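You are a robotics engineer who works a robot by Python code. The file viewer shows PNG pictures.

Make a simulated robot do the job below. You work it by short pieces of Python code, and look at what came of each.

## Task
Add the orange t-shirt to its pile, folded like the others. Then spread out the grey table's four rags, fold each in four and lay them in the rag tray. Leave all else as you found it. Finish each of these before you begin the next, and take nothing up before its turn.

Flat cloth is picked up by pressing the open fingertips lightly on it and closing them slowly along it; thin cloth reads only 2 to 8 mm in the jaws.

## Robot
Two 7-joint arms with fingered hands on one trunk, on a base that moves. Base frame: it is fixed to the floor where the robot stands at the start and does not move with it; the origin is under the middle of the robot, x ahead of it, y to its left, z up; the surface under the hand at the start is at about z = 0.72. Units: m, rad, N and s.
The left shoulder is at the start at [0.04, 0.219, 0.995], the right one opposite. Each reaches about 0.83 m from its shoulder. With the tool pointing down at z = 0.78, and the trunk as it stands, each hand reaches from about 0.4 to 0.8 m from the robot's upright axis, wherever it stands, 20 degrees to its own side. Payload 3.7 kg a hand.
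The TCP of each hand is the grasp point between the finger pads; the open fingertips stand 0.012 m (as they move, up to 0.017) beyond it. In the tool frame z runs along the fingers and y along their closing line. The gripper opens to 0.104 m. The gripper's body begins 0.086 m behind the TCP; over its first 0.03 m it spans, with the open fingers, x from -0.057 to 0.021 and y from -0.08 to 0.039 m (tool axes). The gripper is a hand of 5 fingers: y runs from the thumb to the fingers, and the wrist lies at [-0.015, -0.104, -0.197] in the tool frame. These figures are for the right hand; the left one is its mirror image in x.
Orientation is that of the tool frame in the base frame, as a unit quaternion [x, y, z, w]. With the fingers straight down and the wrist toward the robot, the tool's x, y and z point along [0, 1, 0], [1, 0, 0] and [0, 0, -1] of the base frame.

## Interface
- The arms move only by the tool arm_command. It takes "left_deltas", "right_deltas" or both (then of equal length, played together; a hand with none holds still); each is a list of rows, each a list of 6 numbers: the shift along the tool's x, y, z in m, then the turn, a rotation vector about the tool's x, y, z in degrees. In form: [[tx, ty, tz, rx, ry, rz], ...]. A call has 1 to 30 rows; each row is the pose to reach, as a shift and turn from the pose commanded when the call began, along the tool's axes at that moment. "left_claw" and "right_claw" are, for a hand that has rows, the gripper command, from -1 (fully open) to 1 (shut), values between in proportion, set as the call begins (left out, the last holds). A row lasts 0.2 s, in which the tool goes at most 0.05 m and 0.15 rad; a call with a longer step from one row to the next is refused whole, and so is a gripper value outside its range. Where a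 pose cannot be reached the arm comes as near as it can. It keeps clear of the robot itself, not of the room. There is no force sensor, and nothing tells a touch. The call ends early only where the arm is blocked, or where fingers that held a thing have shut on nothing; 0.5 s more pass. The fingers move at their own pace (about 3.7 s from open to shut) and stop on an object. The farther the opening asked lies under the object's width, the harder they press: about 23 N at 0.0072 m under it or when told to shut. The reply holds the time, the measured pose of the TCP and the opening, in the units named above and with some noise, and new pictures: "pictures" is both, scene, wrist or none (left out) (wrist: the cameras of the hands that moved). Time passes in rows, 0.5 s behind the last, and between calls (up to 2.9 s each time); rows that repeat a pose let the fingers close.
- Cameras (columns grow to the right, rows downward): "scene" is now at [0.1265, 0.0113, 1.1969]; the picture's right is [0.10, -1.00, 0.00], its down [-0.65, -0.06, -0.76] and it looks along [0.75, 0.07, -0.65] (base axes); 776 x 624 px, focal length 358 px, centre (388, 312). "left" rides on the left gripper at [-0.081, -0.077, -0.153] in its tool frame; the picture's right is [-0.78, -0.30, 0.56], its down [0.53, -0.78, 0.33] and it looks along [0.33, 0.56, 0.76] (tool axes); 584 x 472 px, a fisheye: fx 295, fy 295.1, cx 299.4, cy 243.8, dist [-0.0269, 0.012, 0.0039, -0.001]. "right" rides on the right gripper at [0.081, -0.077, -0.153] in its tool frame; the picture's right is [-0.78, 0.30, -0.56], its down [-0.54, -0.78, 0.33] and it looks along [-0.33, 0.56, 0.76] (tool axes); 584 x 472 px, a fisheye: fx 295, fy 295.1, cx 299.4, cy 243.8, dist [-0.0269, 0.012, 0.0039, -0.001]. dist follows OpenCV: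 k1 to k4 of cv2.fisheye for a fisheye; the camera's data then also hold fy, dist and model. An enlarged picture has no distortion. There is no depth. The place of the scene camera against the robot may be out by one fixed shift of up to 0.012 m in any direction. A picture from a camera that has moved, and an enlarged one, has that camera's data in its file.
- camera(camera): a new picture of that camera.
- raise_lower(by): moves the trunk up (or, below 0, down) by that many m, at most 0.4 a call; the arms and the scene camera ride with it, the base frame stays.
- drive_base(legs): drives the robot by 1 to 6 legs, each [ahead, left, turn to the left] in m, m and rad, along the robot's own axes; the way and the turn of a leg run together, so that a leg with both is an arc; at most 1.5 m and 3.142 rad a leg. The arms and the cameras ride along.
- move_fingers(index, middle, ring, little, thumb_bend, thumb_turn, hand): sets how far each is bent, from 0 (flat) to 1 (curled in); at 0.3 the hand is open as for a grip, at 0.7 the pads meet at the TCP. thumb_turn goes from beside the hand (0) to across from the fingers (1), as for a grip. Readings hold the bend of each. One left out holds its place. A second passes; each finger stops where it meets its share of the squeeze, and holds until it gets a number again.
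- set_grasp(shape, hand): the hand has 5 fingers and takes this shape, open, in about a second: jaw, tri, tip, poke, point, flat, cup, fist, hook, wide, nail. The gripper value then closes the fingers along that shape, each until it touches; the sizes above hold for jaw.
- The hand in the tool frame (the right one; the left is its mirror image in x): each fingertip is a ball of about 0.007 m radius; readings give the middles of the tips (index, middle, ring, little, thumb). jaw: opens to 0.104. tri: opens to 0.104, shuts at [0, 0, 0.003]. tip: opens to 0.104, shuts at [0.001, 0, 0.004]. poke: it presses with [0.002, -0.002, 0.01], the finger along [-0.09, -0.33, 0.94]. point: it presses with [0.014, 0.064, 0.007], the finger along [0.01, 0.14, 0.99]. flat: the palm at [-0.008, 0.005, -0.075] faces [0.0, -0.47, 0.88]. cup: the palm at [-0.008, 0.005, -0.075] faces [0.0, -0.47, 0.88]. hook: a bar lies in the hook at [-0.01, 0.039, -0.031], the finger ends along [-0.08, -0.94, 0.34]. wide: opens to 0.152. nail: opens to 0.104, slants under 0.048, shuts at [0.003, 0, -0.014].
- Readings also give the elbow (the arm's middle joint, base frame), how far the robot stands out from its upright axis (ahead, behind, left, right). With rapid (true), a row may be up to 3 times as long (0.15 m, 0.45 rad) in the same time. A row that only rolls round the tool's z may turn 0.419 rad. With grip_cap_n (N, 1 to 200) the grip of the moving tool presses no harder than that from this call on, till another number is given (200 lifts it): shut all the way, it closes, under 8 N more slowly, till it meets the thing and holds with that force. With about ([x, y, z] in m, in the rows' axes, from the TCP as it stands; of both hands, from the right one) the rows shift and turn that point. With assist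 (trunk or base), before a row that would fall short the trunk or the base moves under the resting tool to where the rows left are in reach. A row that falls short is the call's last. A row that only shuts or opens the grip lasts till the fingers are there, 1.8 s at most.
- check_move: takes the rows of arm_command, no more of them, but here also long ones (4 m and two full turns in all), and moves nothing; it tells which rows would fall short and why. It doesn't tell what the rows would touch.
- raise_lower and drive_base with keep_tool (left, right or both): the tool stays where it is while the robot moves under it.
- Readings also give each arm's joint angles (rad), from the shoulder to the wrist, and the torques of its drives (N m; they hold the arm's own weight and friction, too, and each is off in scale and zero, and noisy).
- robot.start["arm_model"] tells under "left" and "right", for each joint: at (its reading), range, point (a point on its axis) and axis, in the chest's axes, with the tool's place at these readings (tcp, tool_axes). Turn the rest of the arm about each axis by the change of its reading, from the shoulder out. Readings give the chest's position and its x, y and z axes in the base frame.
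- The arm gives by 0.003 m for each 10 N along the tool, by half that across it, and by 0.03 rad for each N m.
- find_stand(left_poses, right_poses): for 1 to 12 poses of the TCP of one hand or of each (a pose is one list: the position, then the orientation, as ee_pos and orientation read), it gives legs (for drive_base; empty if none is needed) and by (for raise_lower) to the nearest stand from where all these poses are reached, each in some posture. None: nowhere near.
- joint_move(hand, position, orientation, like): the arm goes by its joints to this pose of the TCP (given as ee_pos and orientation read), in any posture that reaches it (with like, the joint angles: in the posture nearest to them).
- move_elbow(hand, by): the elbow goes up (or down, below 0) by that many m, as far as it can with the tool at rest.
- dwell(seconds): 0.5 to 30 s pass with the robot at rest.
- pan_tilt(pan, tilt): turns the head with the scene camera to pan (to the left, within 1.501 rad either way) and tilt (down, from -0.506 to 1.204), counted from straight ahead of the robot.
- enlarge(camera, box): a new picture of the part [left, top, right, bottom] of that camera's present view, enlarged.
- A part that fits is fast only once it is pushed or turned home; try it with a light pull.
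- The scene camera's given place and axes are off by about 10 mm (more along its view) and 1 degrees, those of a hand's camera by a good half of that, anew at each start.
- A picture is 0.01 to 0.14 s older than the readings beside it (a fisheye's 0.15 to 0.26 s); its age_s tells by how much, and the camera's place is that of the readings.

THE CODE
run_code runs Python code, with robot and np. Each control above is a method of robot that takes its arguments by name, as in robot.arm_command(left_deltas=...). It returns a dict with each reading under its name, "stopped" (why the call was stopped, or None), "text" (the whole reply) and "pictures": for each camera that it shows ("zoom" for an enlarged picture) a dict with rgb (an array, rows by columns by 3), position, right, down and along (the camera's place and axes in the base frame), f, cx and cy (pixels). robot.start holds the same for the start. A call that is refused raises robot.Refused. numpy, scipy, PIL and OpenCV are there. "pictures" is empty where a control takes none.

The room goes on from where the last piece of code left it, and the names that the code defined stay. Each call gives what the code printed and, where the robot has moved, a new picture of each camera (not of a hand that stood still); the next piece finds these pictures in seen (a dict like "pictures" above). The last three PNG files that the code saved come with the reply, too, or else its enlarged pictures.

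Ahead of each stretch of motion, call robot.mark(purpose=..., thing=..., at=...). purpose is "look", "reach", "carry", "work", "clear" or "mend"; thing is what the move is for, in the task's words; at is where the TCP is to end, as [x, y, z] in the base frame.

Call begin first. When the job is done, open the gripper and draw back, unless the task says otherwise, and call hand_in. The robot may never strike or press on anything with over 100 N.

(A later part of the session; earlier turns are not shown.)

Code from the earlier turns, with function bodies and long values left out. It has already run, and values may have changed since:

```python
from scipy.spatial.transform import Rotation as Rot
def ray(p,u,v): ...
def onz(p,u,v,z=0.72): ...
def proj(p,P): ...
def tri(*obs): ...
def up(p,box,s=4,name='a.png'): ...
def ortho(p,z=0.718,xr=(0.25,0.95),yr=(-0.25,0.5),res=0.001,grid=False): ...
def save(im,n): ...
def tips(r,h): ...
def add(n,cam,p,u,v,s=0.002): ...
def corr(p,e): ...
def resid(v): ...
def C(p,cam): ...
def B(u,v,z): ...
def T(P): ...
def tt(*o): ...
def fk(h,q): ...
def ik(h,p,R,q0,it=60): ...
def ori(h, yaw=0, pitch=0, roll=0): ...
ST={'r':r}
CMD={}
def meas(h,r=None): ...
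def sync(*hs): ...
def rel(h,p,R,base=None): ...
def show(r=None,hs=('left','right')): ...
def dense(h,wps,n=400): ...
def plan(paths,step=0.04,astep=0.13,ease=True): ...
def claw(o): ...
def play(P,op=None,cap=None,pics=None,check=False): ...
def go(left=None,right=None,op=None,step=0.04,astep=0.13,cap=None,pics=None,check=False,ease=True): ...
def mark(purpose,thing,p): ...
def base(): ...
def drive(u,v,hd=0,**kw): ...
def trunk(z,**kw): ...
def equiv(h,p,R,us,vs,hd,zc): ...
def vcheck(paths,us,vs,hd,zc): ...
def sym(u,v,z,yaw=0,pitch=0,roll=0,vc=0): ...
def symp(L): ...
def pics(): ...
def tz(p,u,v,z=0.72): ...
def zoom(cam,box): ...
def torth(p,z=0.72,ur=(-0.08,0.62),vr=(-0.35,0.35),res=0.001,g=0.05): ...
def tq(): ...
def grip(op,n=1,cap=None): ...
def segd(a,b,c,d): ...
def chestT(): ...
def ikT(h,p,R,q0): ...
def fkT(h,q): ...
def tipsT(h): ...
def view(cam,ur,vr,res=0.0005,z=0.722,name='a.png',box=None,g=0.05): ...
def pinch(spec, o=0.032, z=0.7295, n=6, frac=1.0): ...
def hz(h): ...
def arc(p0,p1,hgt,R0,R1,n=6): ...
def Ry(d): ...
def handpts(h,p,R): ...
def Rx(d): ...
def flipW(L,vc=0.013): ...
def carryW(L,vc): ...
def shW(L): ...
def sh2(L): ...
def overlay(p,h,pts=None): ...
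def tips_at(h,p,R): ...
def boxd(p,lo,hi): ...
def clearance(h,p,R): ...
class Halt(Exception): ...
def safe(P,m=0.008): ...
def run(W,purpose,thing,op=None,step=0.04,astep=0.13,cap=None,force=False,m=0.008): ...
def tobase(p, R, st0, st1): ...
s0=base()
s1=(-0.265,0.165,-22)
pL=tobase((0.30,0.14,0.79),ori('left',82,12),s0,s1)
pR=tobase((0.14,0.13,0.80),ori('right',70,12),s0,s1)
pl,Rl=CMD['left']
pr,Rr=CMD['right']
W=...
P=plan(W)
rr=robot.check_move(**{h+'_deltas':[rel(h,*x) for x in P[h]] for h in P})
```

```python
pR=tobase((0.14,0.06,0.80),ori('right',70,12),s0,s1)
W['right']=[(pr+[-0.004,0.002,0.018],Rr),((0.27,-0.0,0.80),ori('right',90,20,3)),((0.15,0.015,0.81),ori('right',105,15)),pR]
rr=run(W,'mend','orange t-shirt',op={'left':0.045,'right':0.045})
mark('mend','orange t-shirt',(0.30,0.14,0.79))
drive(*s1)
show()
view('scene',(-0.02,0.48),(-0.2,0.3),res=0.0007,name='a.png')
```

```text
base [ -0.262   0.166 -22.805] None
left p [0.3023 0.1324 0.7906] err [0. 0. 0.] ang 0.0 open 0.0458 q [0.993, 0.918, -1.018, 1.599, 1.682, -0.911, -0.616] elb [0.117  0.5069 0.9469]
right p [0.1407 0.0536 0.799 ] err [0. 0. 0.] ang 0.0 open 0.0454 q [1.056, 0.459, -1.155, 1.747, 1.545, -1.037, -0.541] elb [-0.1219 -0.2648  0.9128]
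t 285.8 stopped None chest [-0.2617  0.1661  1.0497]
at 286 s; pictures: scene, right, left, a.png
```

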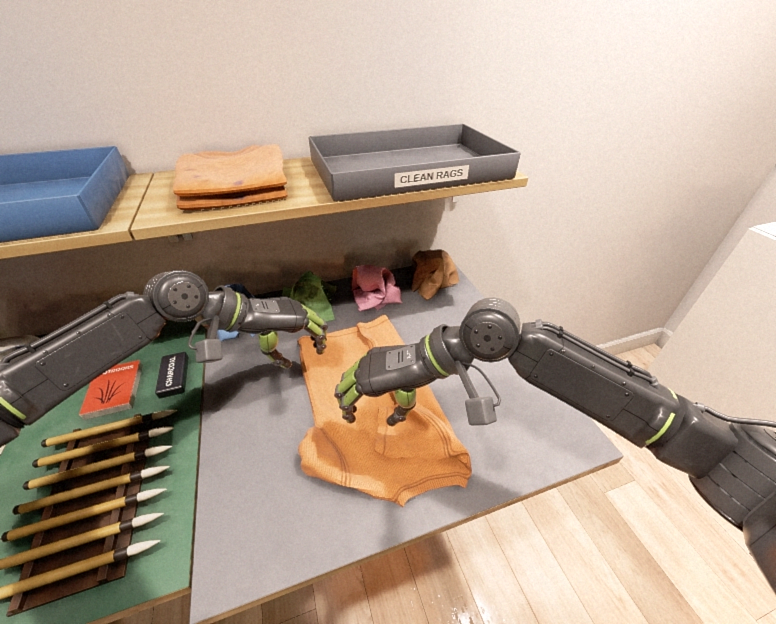

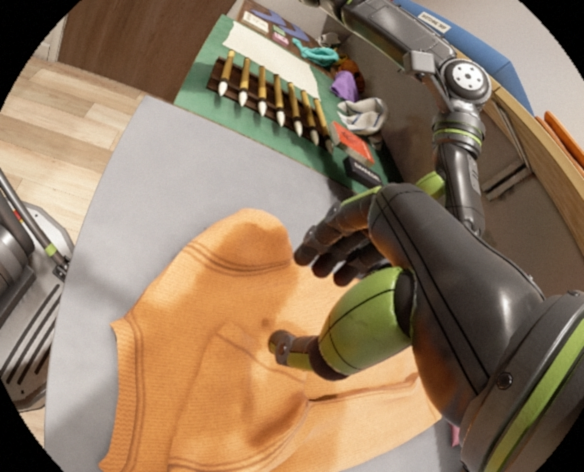

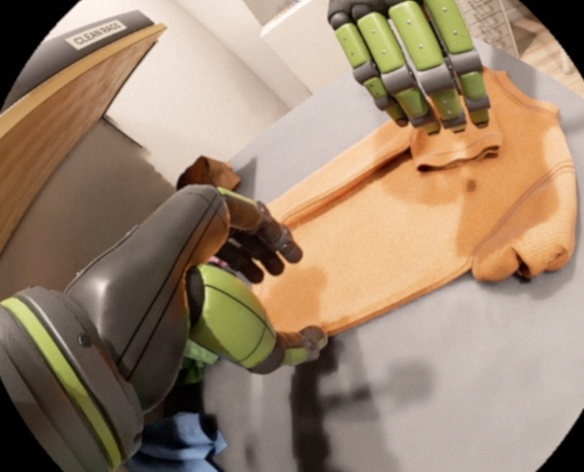

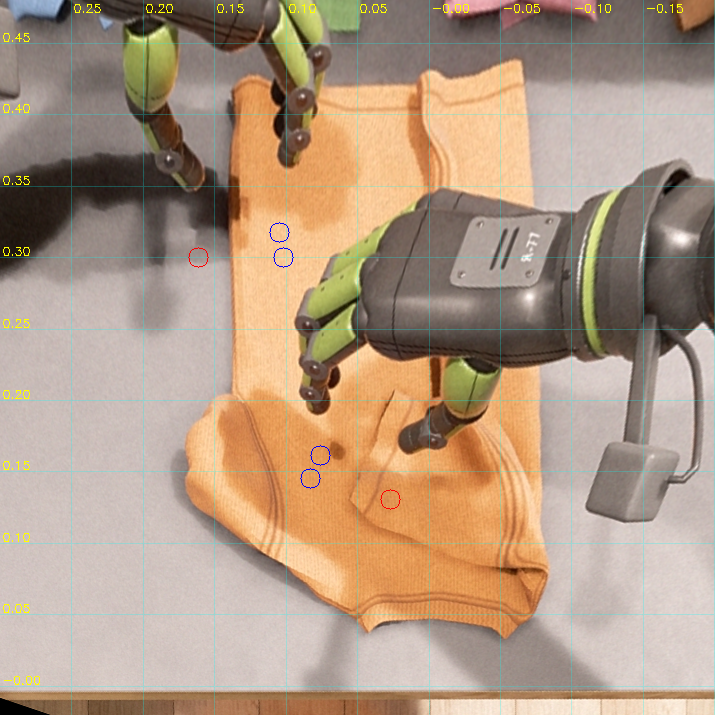

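```python
pz=zoom('left',[440,170,584,314]);save(pz['rgb'],'a.png')
pz2=zoom('scene',[280,400,400,520]);save(pz2['rgb'],'b.png')
pz3=zoom('right',[160,180,320,340]);save(pz3['rgb'],'c.png')
```

```text
at 286 s; pictures: a.png, b.png, c.png
```

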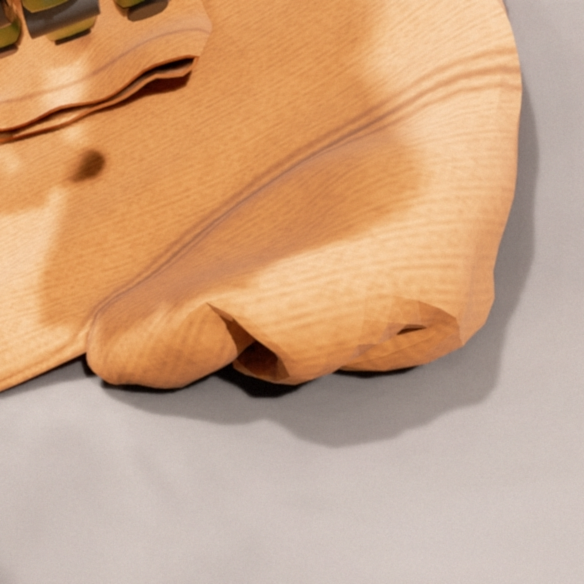

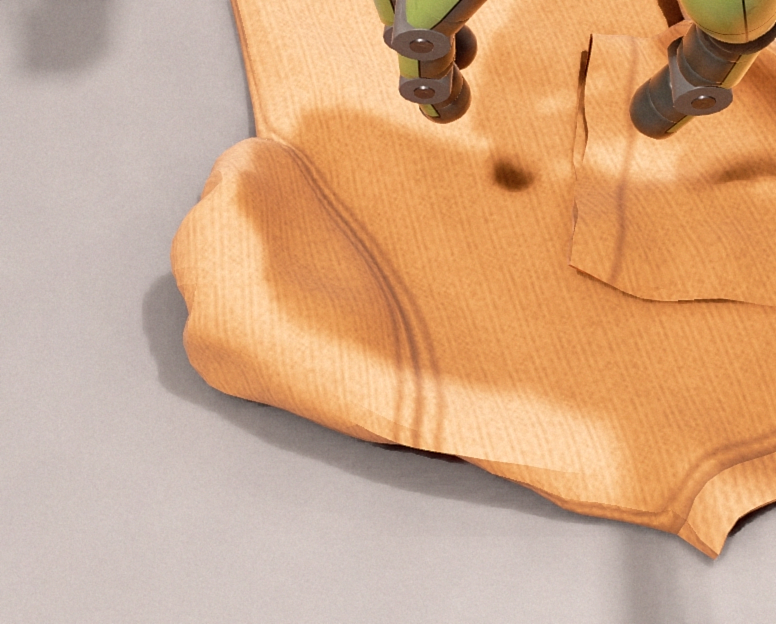

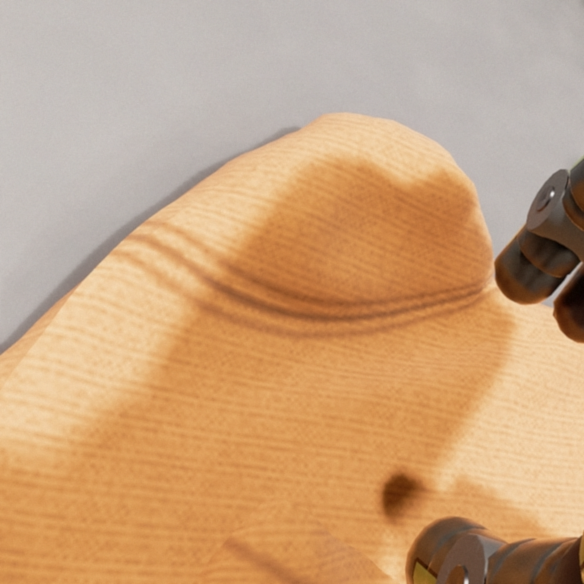

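```python
RL=ori('left',82,2);RR=ori('right',78,0)
W={'left':[((0.35,0.13,0.765),ori('left',82,12)),((0.38,0.128,0.741),ori('left',82,4))],
   'right':[((0.145,0.13,0.785),ori('right',75,5)),((0.148,0.163,0.762),RR)]}
rr=run(W,'mend','orange t-shirt',step=0.03)
show()
view('left',(0.28,0.48),(0.02,0.24),res=0.0004,name='a.png')
view('right',(0.05,0.25),(0.04,0.26),res=0.0004,z=0.73,name='b.png')
```

```text
left p [0.38   0.1289 0.7409] err [-0.   0.9 -0.1] ang 0.2 open 0.0458 q [1.096, 0.665, -1.058, 1.096, 1.658, -1.049, -0.838] elb [0.146  0.4293 0.9401]
right p [0.1482 0.1639 0.7618] err [ 0.2  0.9 -0.2] ang 0.1 open 0.0454 q [1.143, 0.075, -1.333, 1.51, 1.395, -1.136, -0.454] elb [-0.0456 -0.1676  0.923 ]
t 287.2 stopped None chest [-0.2605  0.1677  1.05  ]
at 287 s; pictures: scene, right, left, a.png, b.png
```

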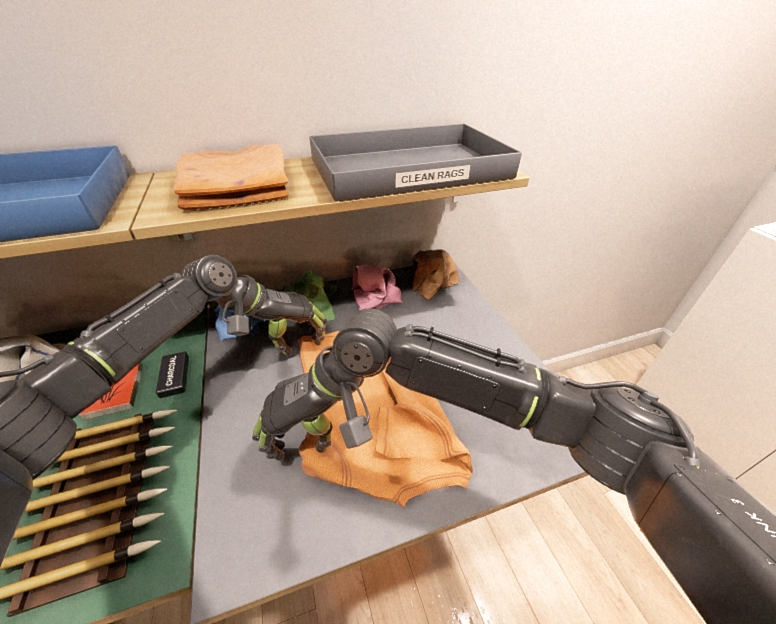

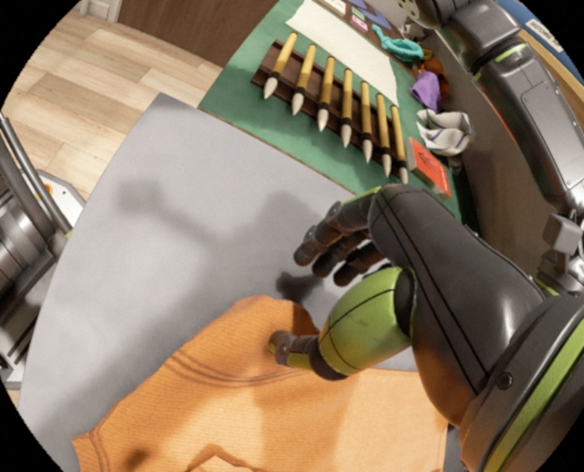

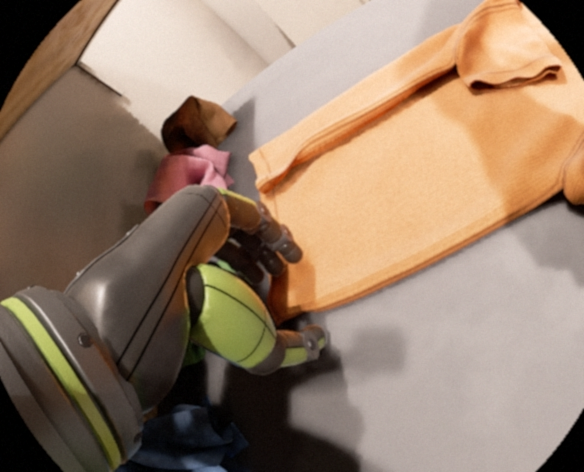

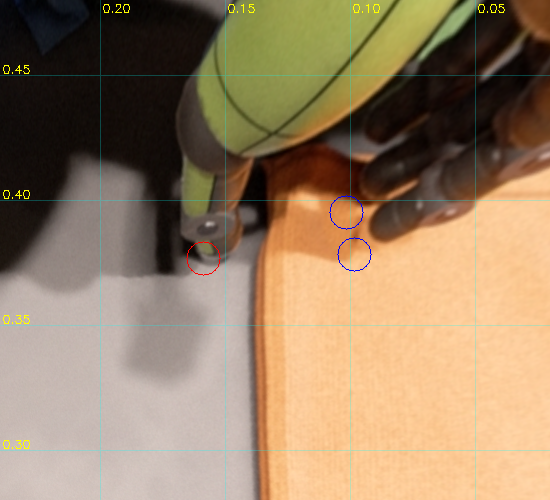

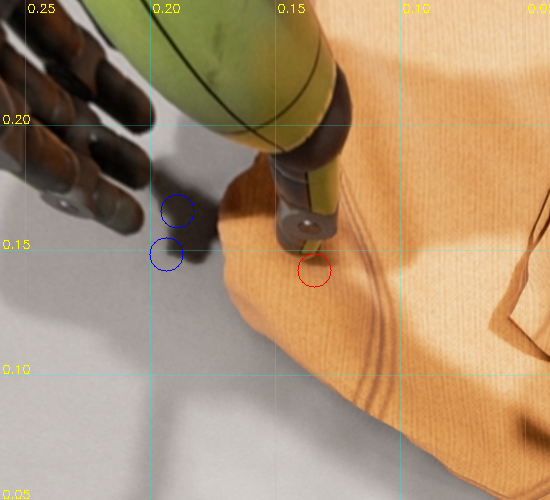

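```python
mark('mend','orange t-shirt',(0.146,0.156,0.73))
rr=pinch({'left':(0.380,0.1265,RL,1),'right':(0.144,0.167,RR,-1)},o=0.045,z=0.7297,n=8,frac=0.55)
view('left',(0.28,0.48),(0.02,0.24),res=0.0004,name='a.png')
save(zoom('right',[170,200,370,400])['rgb'],'b.png')
```

```text
left touch err [0.1 1.1 0.3]
right touch err [0.8 1.8 2.8]
left open 0.0 tips [[-0.0056, 0.0028, 0.0038], [0.0103, 0.0018, 0.0035], [0.0271, -0.0003, 0.0], [0.0425, 0.0005, -0.0118], [-0.0002, -0.0133, 0.004]]
right open 0.0 tips [[0.0064, 0.0029, 0.0043], [-0.0108, 0.0028, 0.0036], [-0.027, 0.0002, 0.0005], [-0.0426, 0.0019, -0.0121], [0.0002, -0.0125, 0.0039]]
at 291 s; pictures: scene, right, left, a.png, b.png
```

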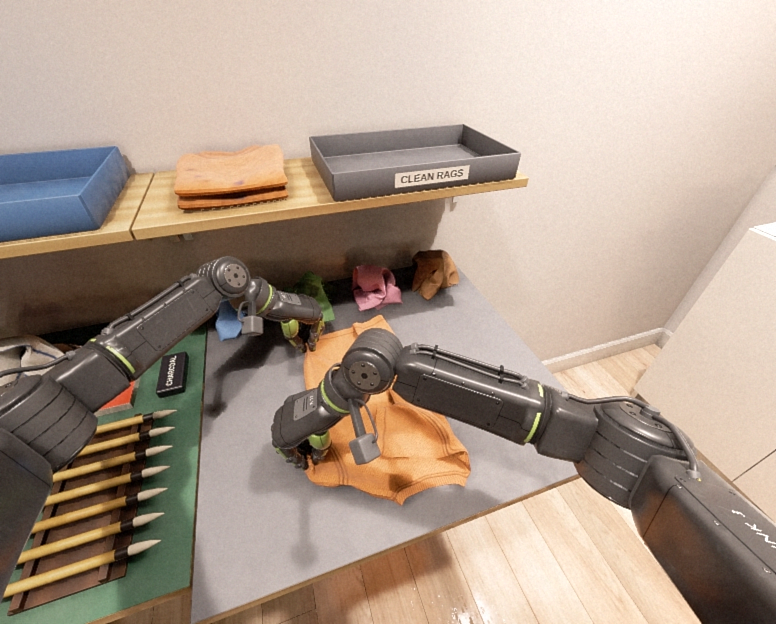

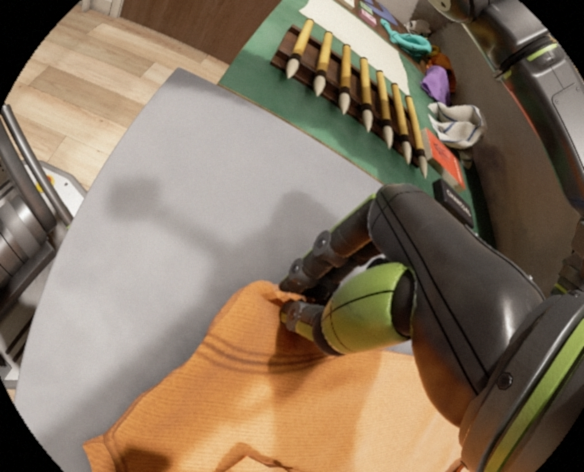

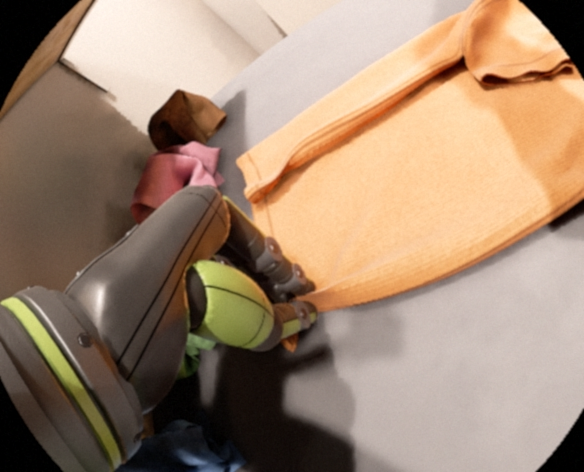

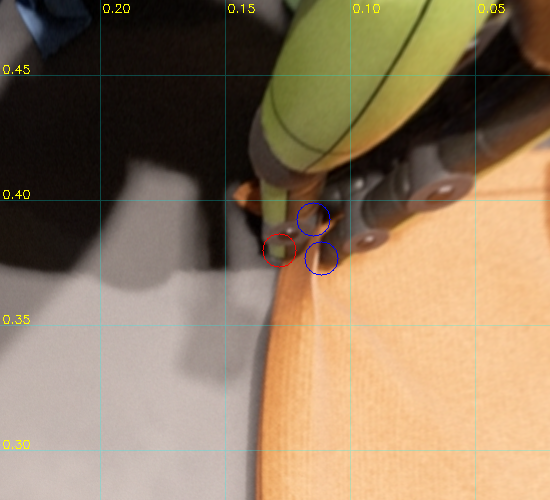

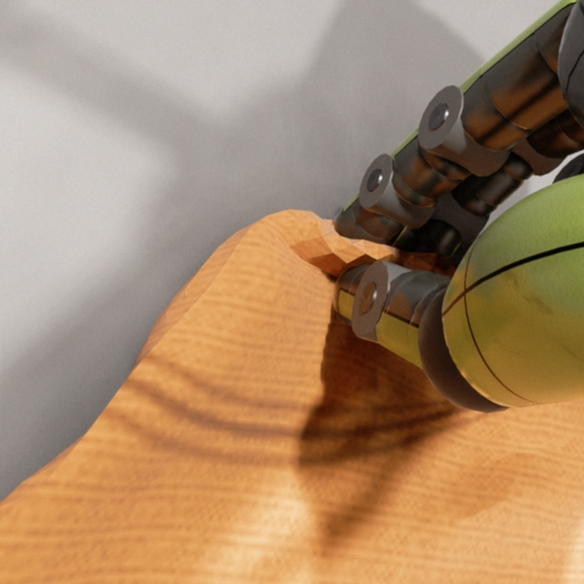

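```python
pl,Rl=CMD['left'];pr,Rr=CMD['right']
Wr=arc(pr,(0.141,0.032,0.753),0.052,Rr,ori('right',98,38))
a=arc(pl,(0.379,0.054,0.748),0.022,Rl,Rl)
Wl=[(p,ori('left',82,pt,rl)) for (p,_),pt,rl in zip(a,(10,16,18,18,18,18),(2,4,5,5,5,5))]
rr=run({'left':Wl,'right':Wr},'mend','orange t-shirt',step=0.02)
view('scene',(-0.02,0.48),(-0.2,0.3),res=0.0007,z=0.727,name='a.png')
```

```text
at 293 s; pictures: scene, right, left, a.png
```

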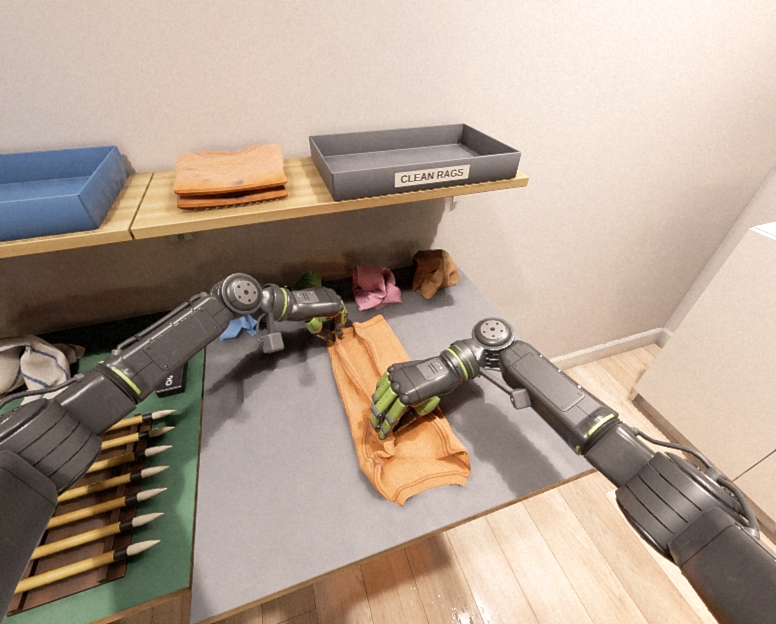

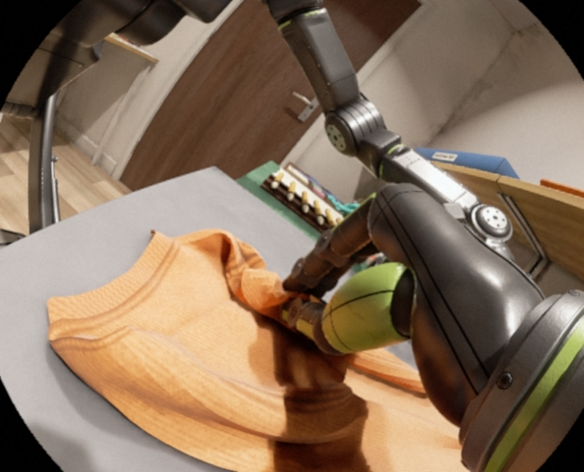

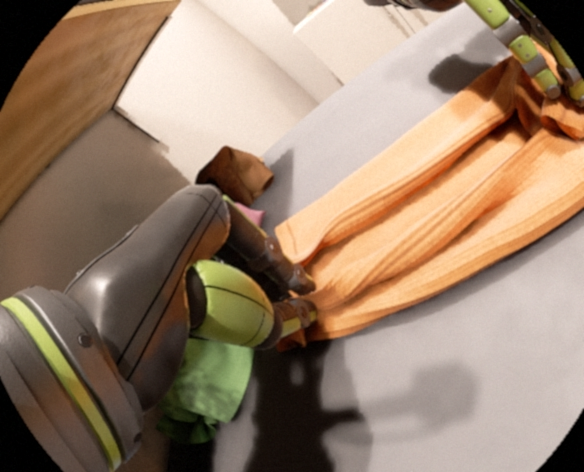

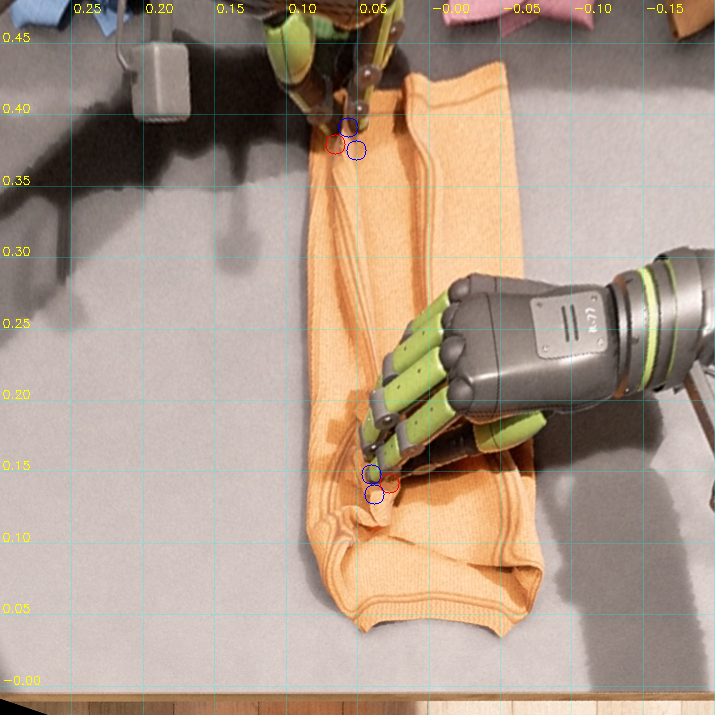

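```python
pl,Rl=CMD['left'];pr,Rr=CMD['right']
rr=run({'right':[(pr+[0,-0.022,0.0],Rr)],'left':[(pl+[0,-0.005,0.002],Rl)]},'mend','orange t-shirt',step=0.012)
pl,Rl=CMD['left'];pr,Rr=CMD['right']
n=6
P={'right':[(pr+np.array([0,-0.02,0.004])*min(1,(i+1)/6),Rr) for i in range(n)],
   'left':[(pl+np.array([0,-0.004,0.0005])*min(1,(i+1)/6),Rl) for i in range(n)]}
mark('clear','orange t-shirt',P['right'][-1][0])
rr=play(P,{'left':0.028,'right':0.028})
print(tipsT('left'),tipsT('right'))
view('scene',(-0.02,0.48),(-0.2,0.3),res=0.0007,z=0.727,name='a.png')
save(zoom('left',[240,130,520,400])['rgb'],'b.png')
save(zoom('right',[150,180,400,400])['rgb'],'c.png')
```

```text
[[0.3763 0.0241 0.7522]
 [0.3942 0.027  0.7539]
 [0.4088 0.0306 0.7594]
 [0.423  0.0347 0.7721]
 [0.377  0.0658 0.7405]] [[ 0.132   0.0086  0.7666]
 [ 0.1492  0.0112  0.7655]
 [ 0.166   0.0131  0.7692]
 [ 0.1808  0.0081  0.7817]
 [ 0.1429 -0.0242  0.7408]]
at 296 s; pictures: scene, right, left, a.png, b.png, c.png
```

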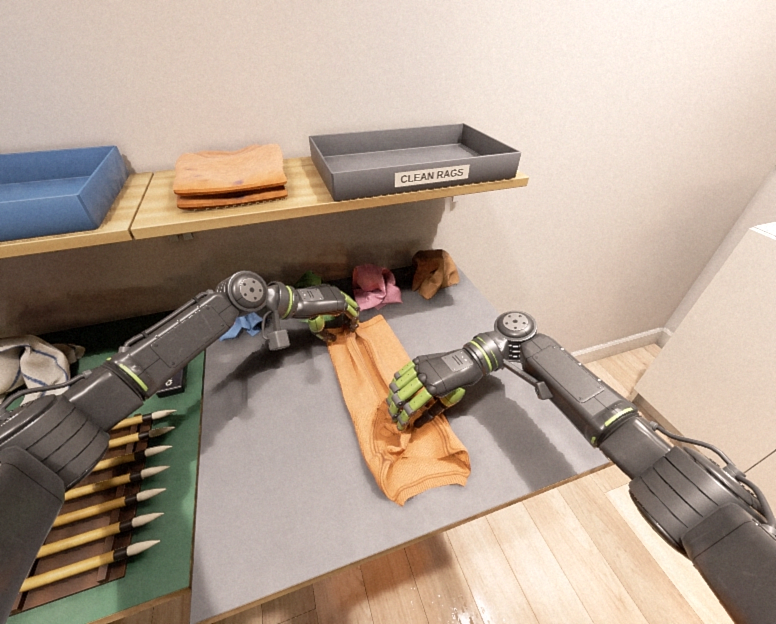

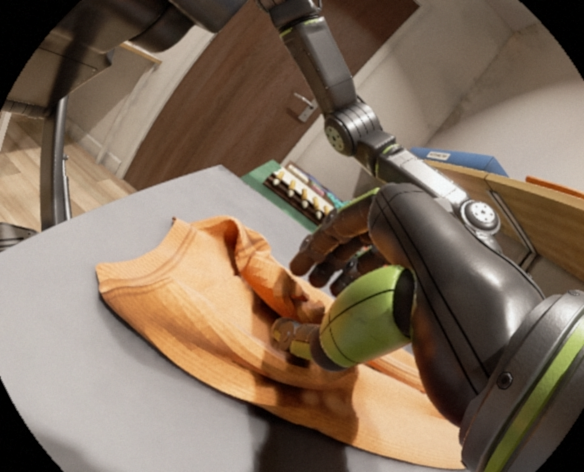

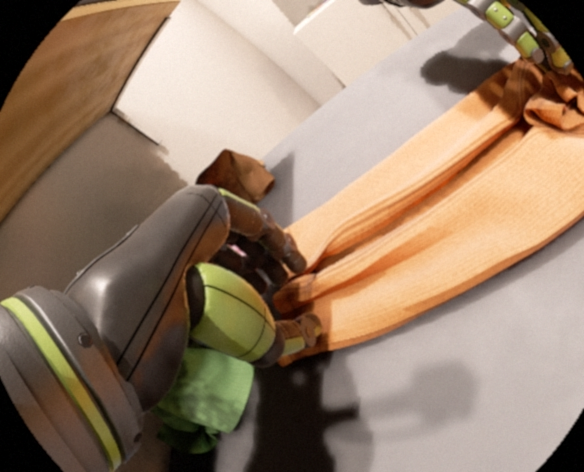

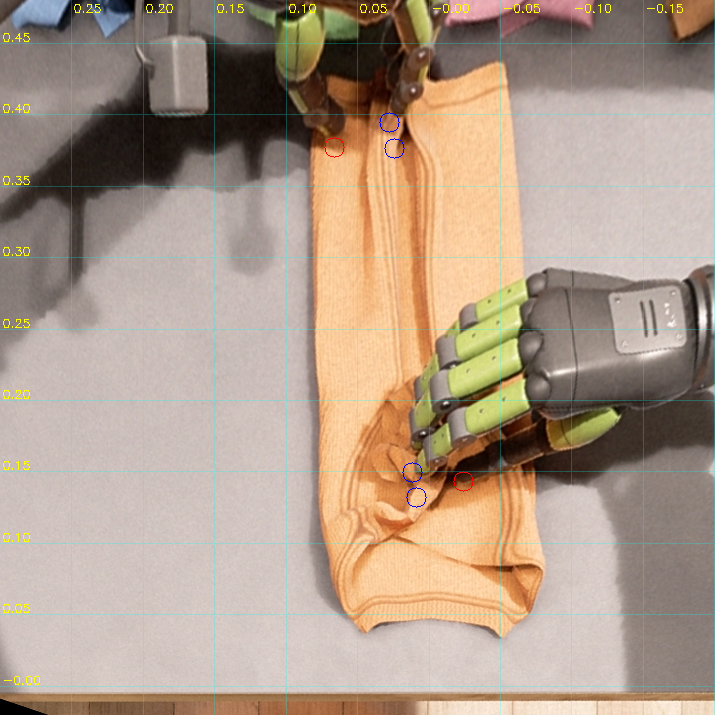

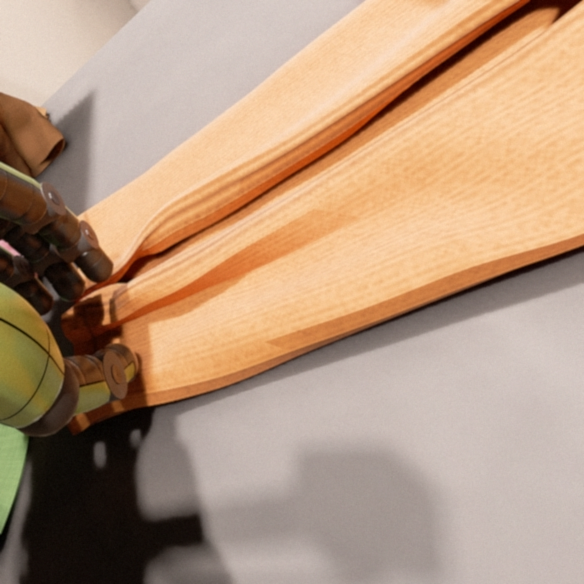

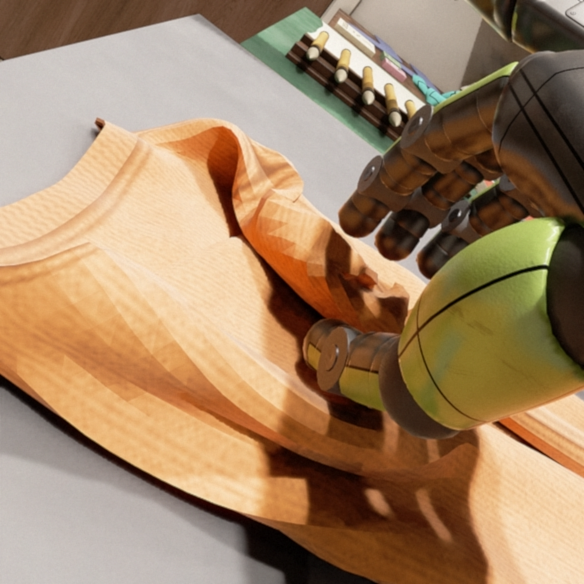

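```python
pl,Rl=CMD['left'];pr,Rr=CMD['right']
W={'left':[(pl+[-0.003,0.0,0.016],Rl),((0.32,0.07,0.785),ori('left',78,20,4)),((0.26,0.13,0.80),ori('left',70,20,4))],
   'right':[(pr+[0,-0.002,0.012],Rr),(pr+[0,-0.012,0.024],ori('right',96,28)),(pr+[0,-0.03,0.03],ori('right',92,20))]}
rr=run(W,'clear','orange t-shirt',step=0.035)
view('scene',(0.02,0.26),(-0.1,0.14),res=0.0004,z=0.735,name='a.png')
pL=zoom('left',[330,40,560,270]);save(pL['rgb'],'b.png')
pR=zoom('right',[170,190,370,390]);save(pR['rgb'],'c.png')
```

```text
at 298 s; pictures: scene, right, left, a.png, b.png, c.png
```

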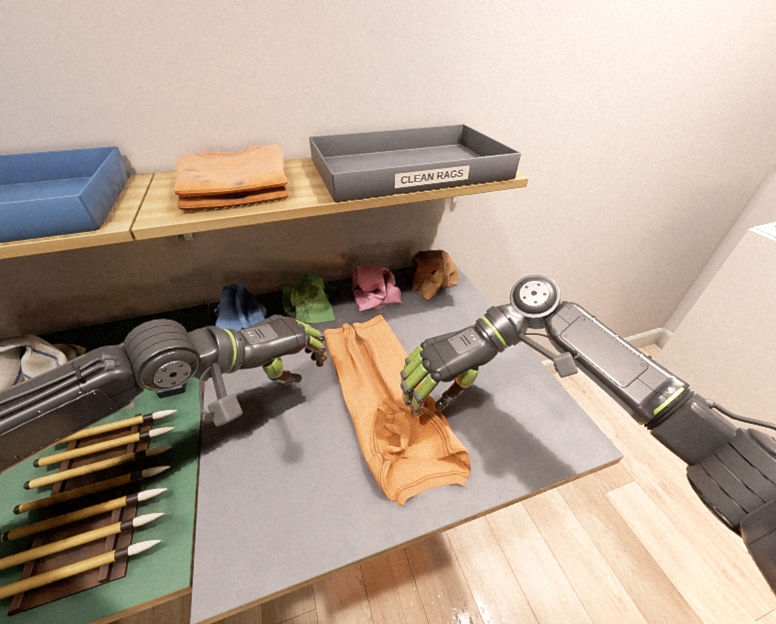

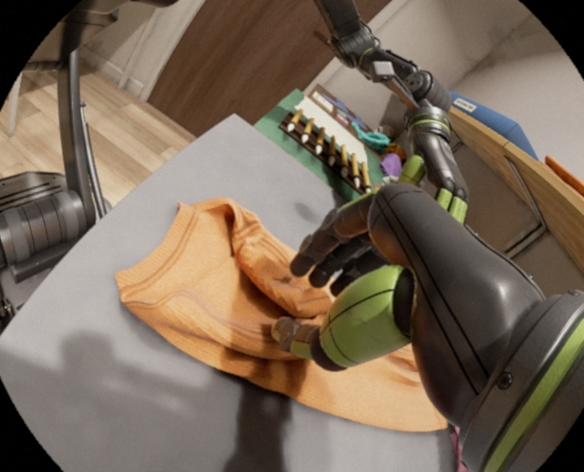

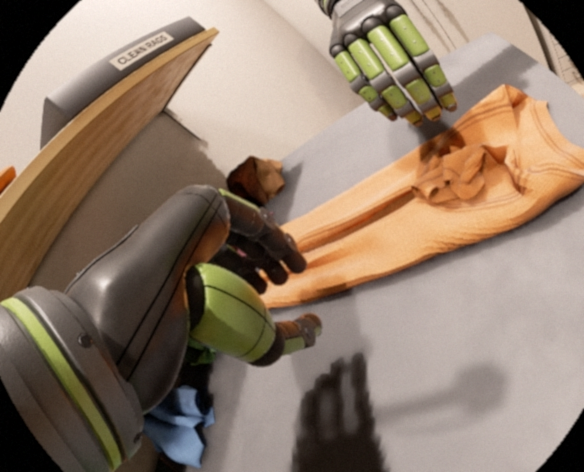

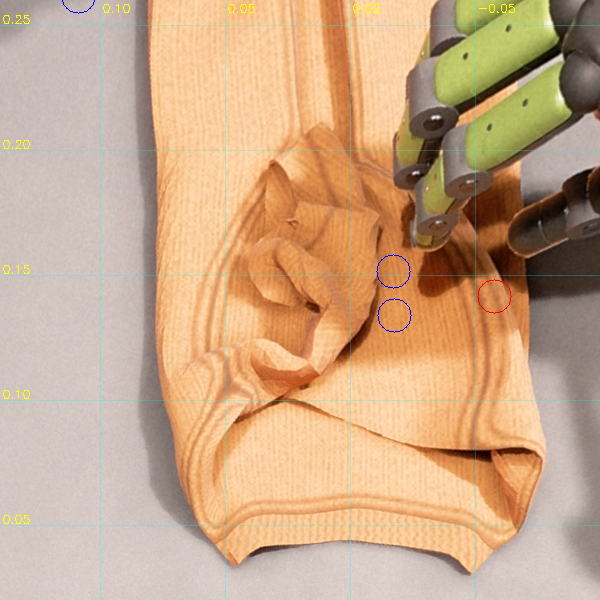

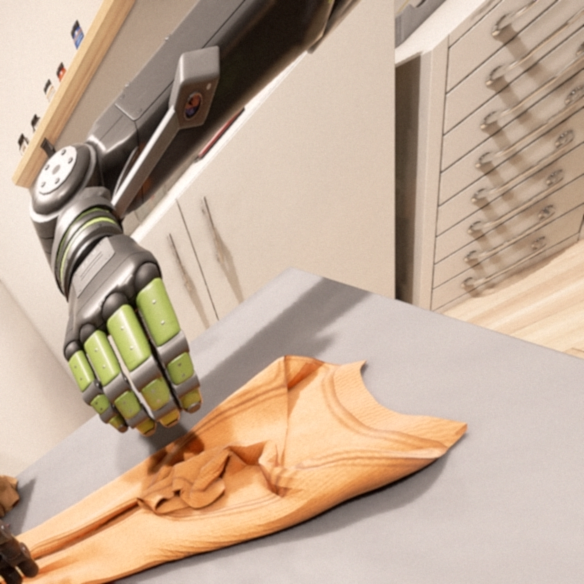

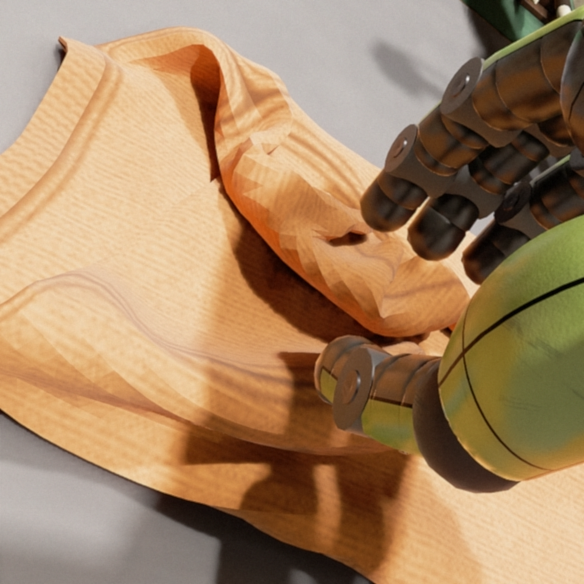

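```python
pL=zoom('left',[405,125,505,225]);save(pL['rgb'],'b.png')
pS=zoom('scene',[360,390,440,470]);save(pS['rgb'],'a.png')
pR=zoom('right',[220,215,340,335]);save(pR['rgb'],'c.png')
```

```text
at 298 s; pictures: b.png, a.png, c.png
```

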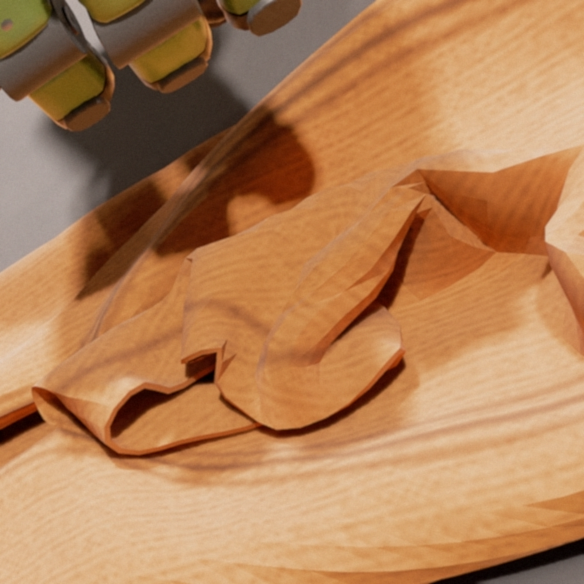

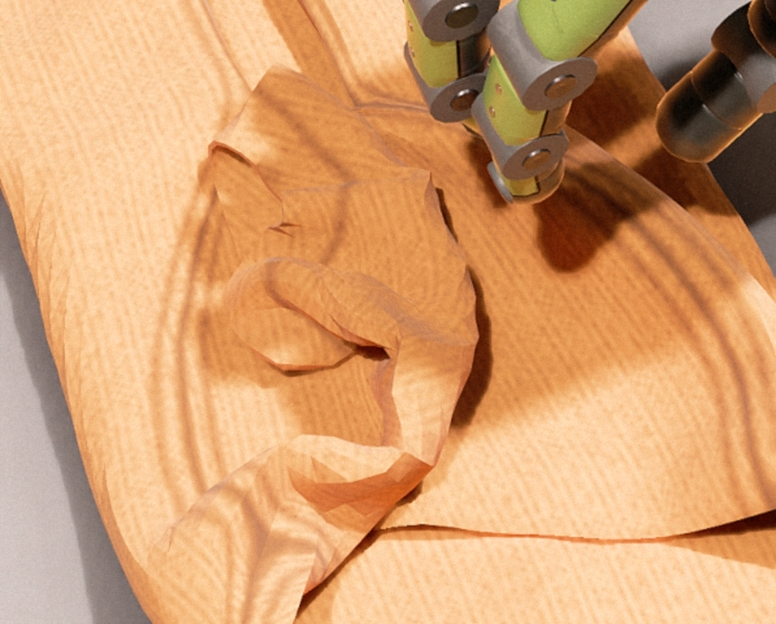

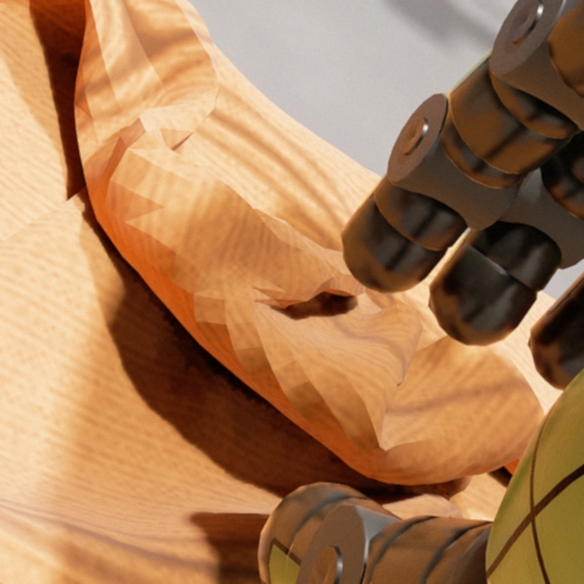

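```python
for a,b in [((403,352),(288,370)),((112,440),(212,146)),((36,388),(278,68)),((190,260),(431,172)),((275,428),(228,300)),((415,172),(432,462))]:
    print(tt((pL,*a),(pS,*b)))
print(CMD['right'][0])
```

```text
(array([0.1377, 0.0329, 0.7387]), array([0.0008, 0.0008]))
(array([0.1875, 0.0335, 0.7463]), array([0.0001, 0.0001]))
(array([0.1995, 0.0146, 0.7515]), array([0.0007, 0.0007]))
(array([ 0.166 , -0.0085,  0.7482]), array([0.0004, 0.0004]))
(array([0.1592, 0.0388, 0.7366]), array([0.0019, 0.0019]))
(array([0.1171, 0.0087, 0.7476]), array([0.0123, 0.0123]))
[ 0.141 -0.04   0.787]
at 298 s; pictures: none, as the robot has not moved
```

```python
tl=np.array(ST['r']['left_fingertips'])[4]
RS=ori('left',86,26,4)
def thumb_at(p,R): return np.array(p)-R@tl
Wl=[(thumb_at((0.19,0.10,0.775),RS),RS),(thumb_at((0.155,0.058,0.752),RS),RS),(thumb_at((0.153,0.054,0.7385),RS),RS)]
Wr=[((0.12,-0.10,0.80),ori('right',80,15)),((0.09,-0.17,0.805),ori('right',65,10)),((0.08,-0.19,0.805),ori('right',60,10))]
rr=run({'left':Wl,'right':Wr},'mend','orange t-shirt',step=0.035)
print(tipsT('left'))
save(zoom('left',[200,180,420,400])['rgb'],'b.png')
view('scene',(0.02,0.26),(-0.1,0.14),res=0.0004,z=0.735,name='a.png')
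```

```text
[[0.1494 0.0161 0.7553]
 [0.1675 0.0179 0.7567]
 [0.1824 0.0209 0.7616]
 [0.1971 0.0257 0.7737]
 [0.1532 0.0556 0.7381]]
at 300 s; pictures: scene, right, left, b.png, a.png
```

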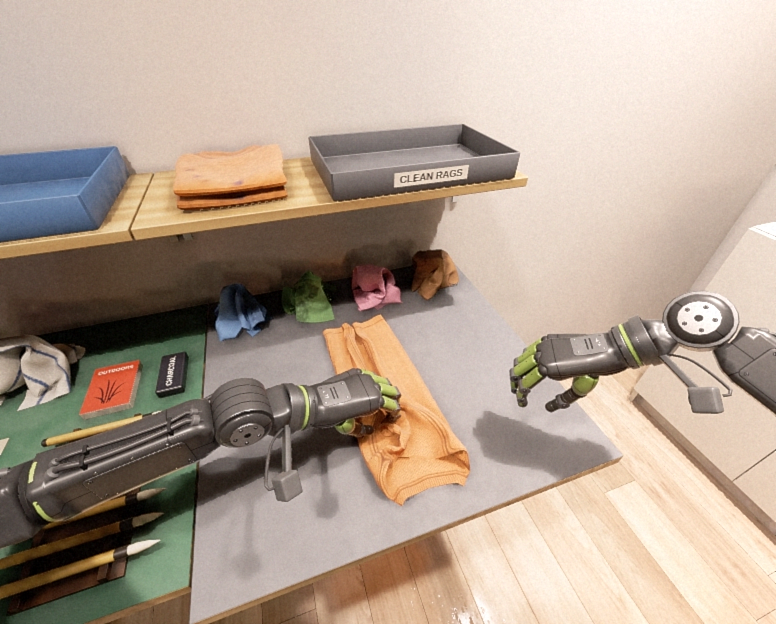

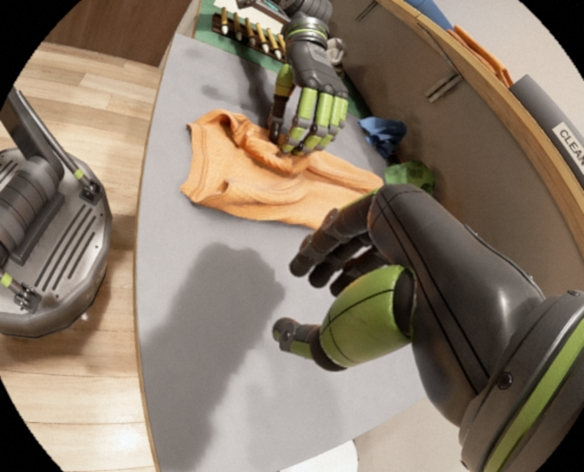

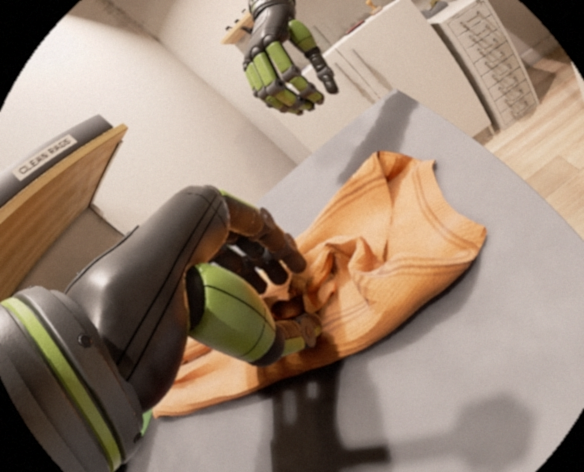

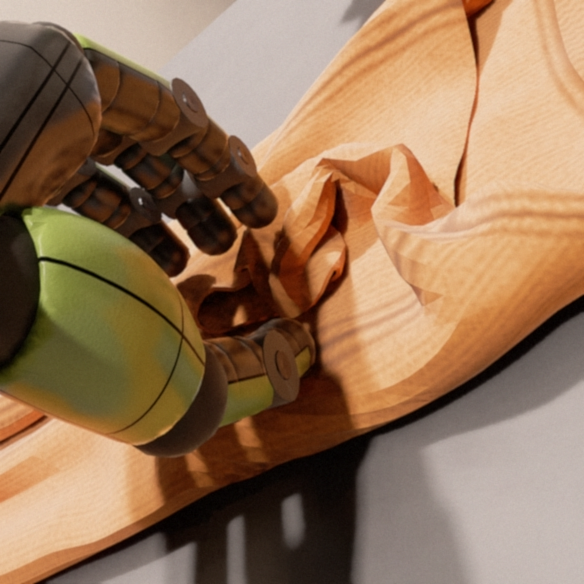

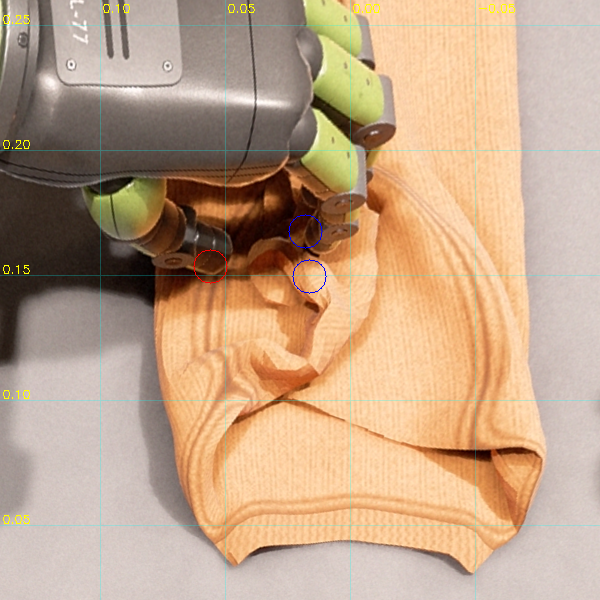

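```python
pl,Rl=CMD['left']
tg=np.array([0.152,0.028,0.7435])
P={'left':[(pl+(tg-pl)*min(1,(i+1)/5),Rl) for i in range(7)]}
mark('mend','orange t-shirt',tg)
rr=play(P,{'left':0})
print(rr['left_fingertips'])
rr=run({'left':[((0.151,0.018,0.762),Rl),((0.15,0.0,0.772),Rl)]},'mend','orange t-shirt',step=0.015)
print(rr['left_fingertips'])
save(zoom('left',[200,180,420,400])['rgb'],'b.png')
save(zoom('right',[210,80,360,230])['rgb'],'c.png')
view('scene',(0.02,0.26),(-0.1,0.14),res=0.0004,z=0.735,name='a.png')
```

```text
[[-0.007, -0.0002, 0.0024], [0.0112, 0.0003, 0.0027], [0.028, -0.0001, 0.0005], [0.0428, 0.0017, -0.0129], [0.0022, -0.0076, 0.002]]
[[-0.0061, -0.0005, 0.0035], [0.0107, 0.0024, 0.0046], [0.0271, 0.0027, -0.0001], [0.0435, 0.0035, -0.0119], [0.0032, -0.0033, -0.0001]]
at 303 s; pictures: scene, left, b.png, c.png, a.png
```

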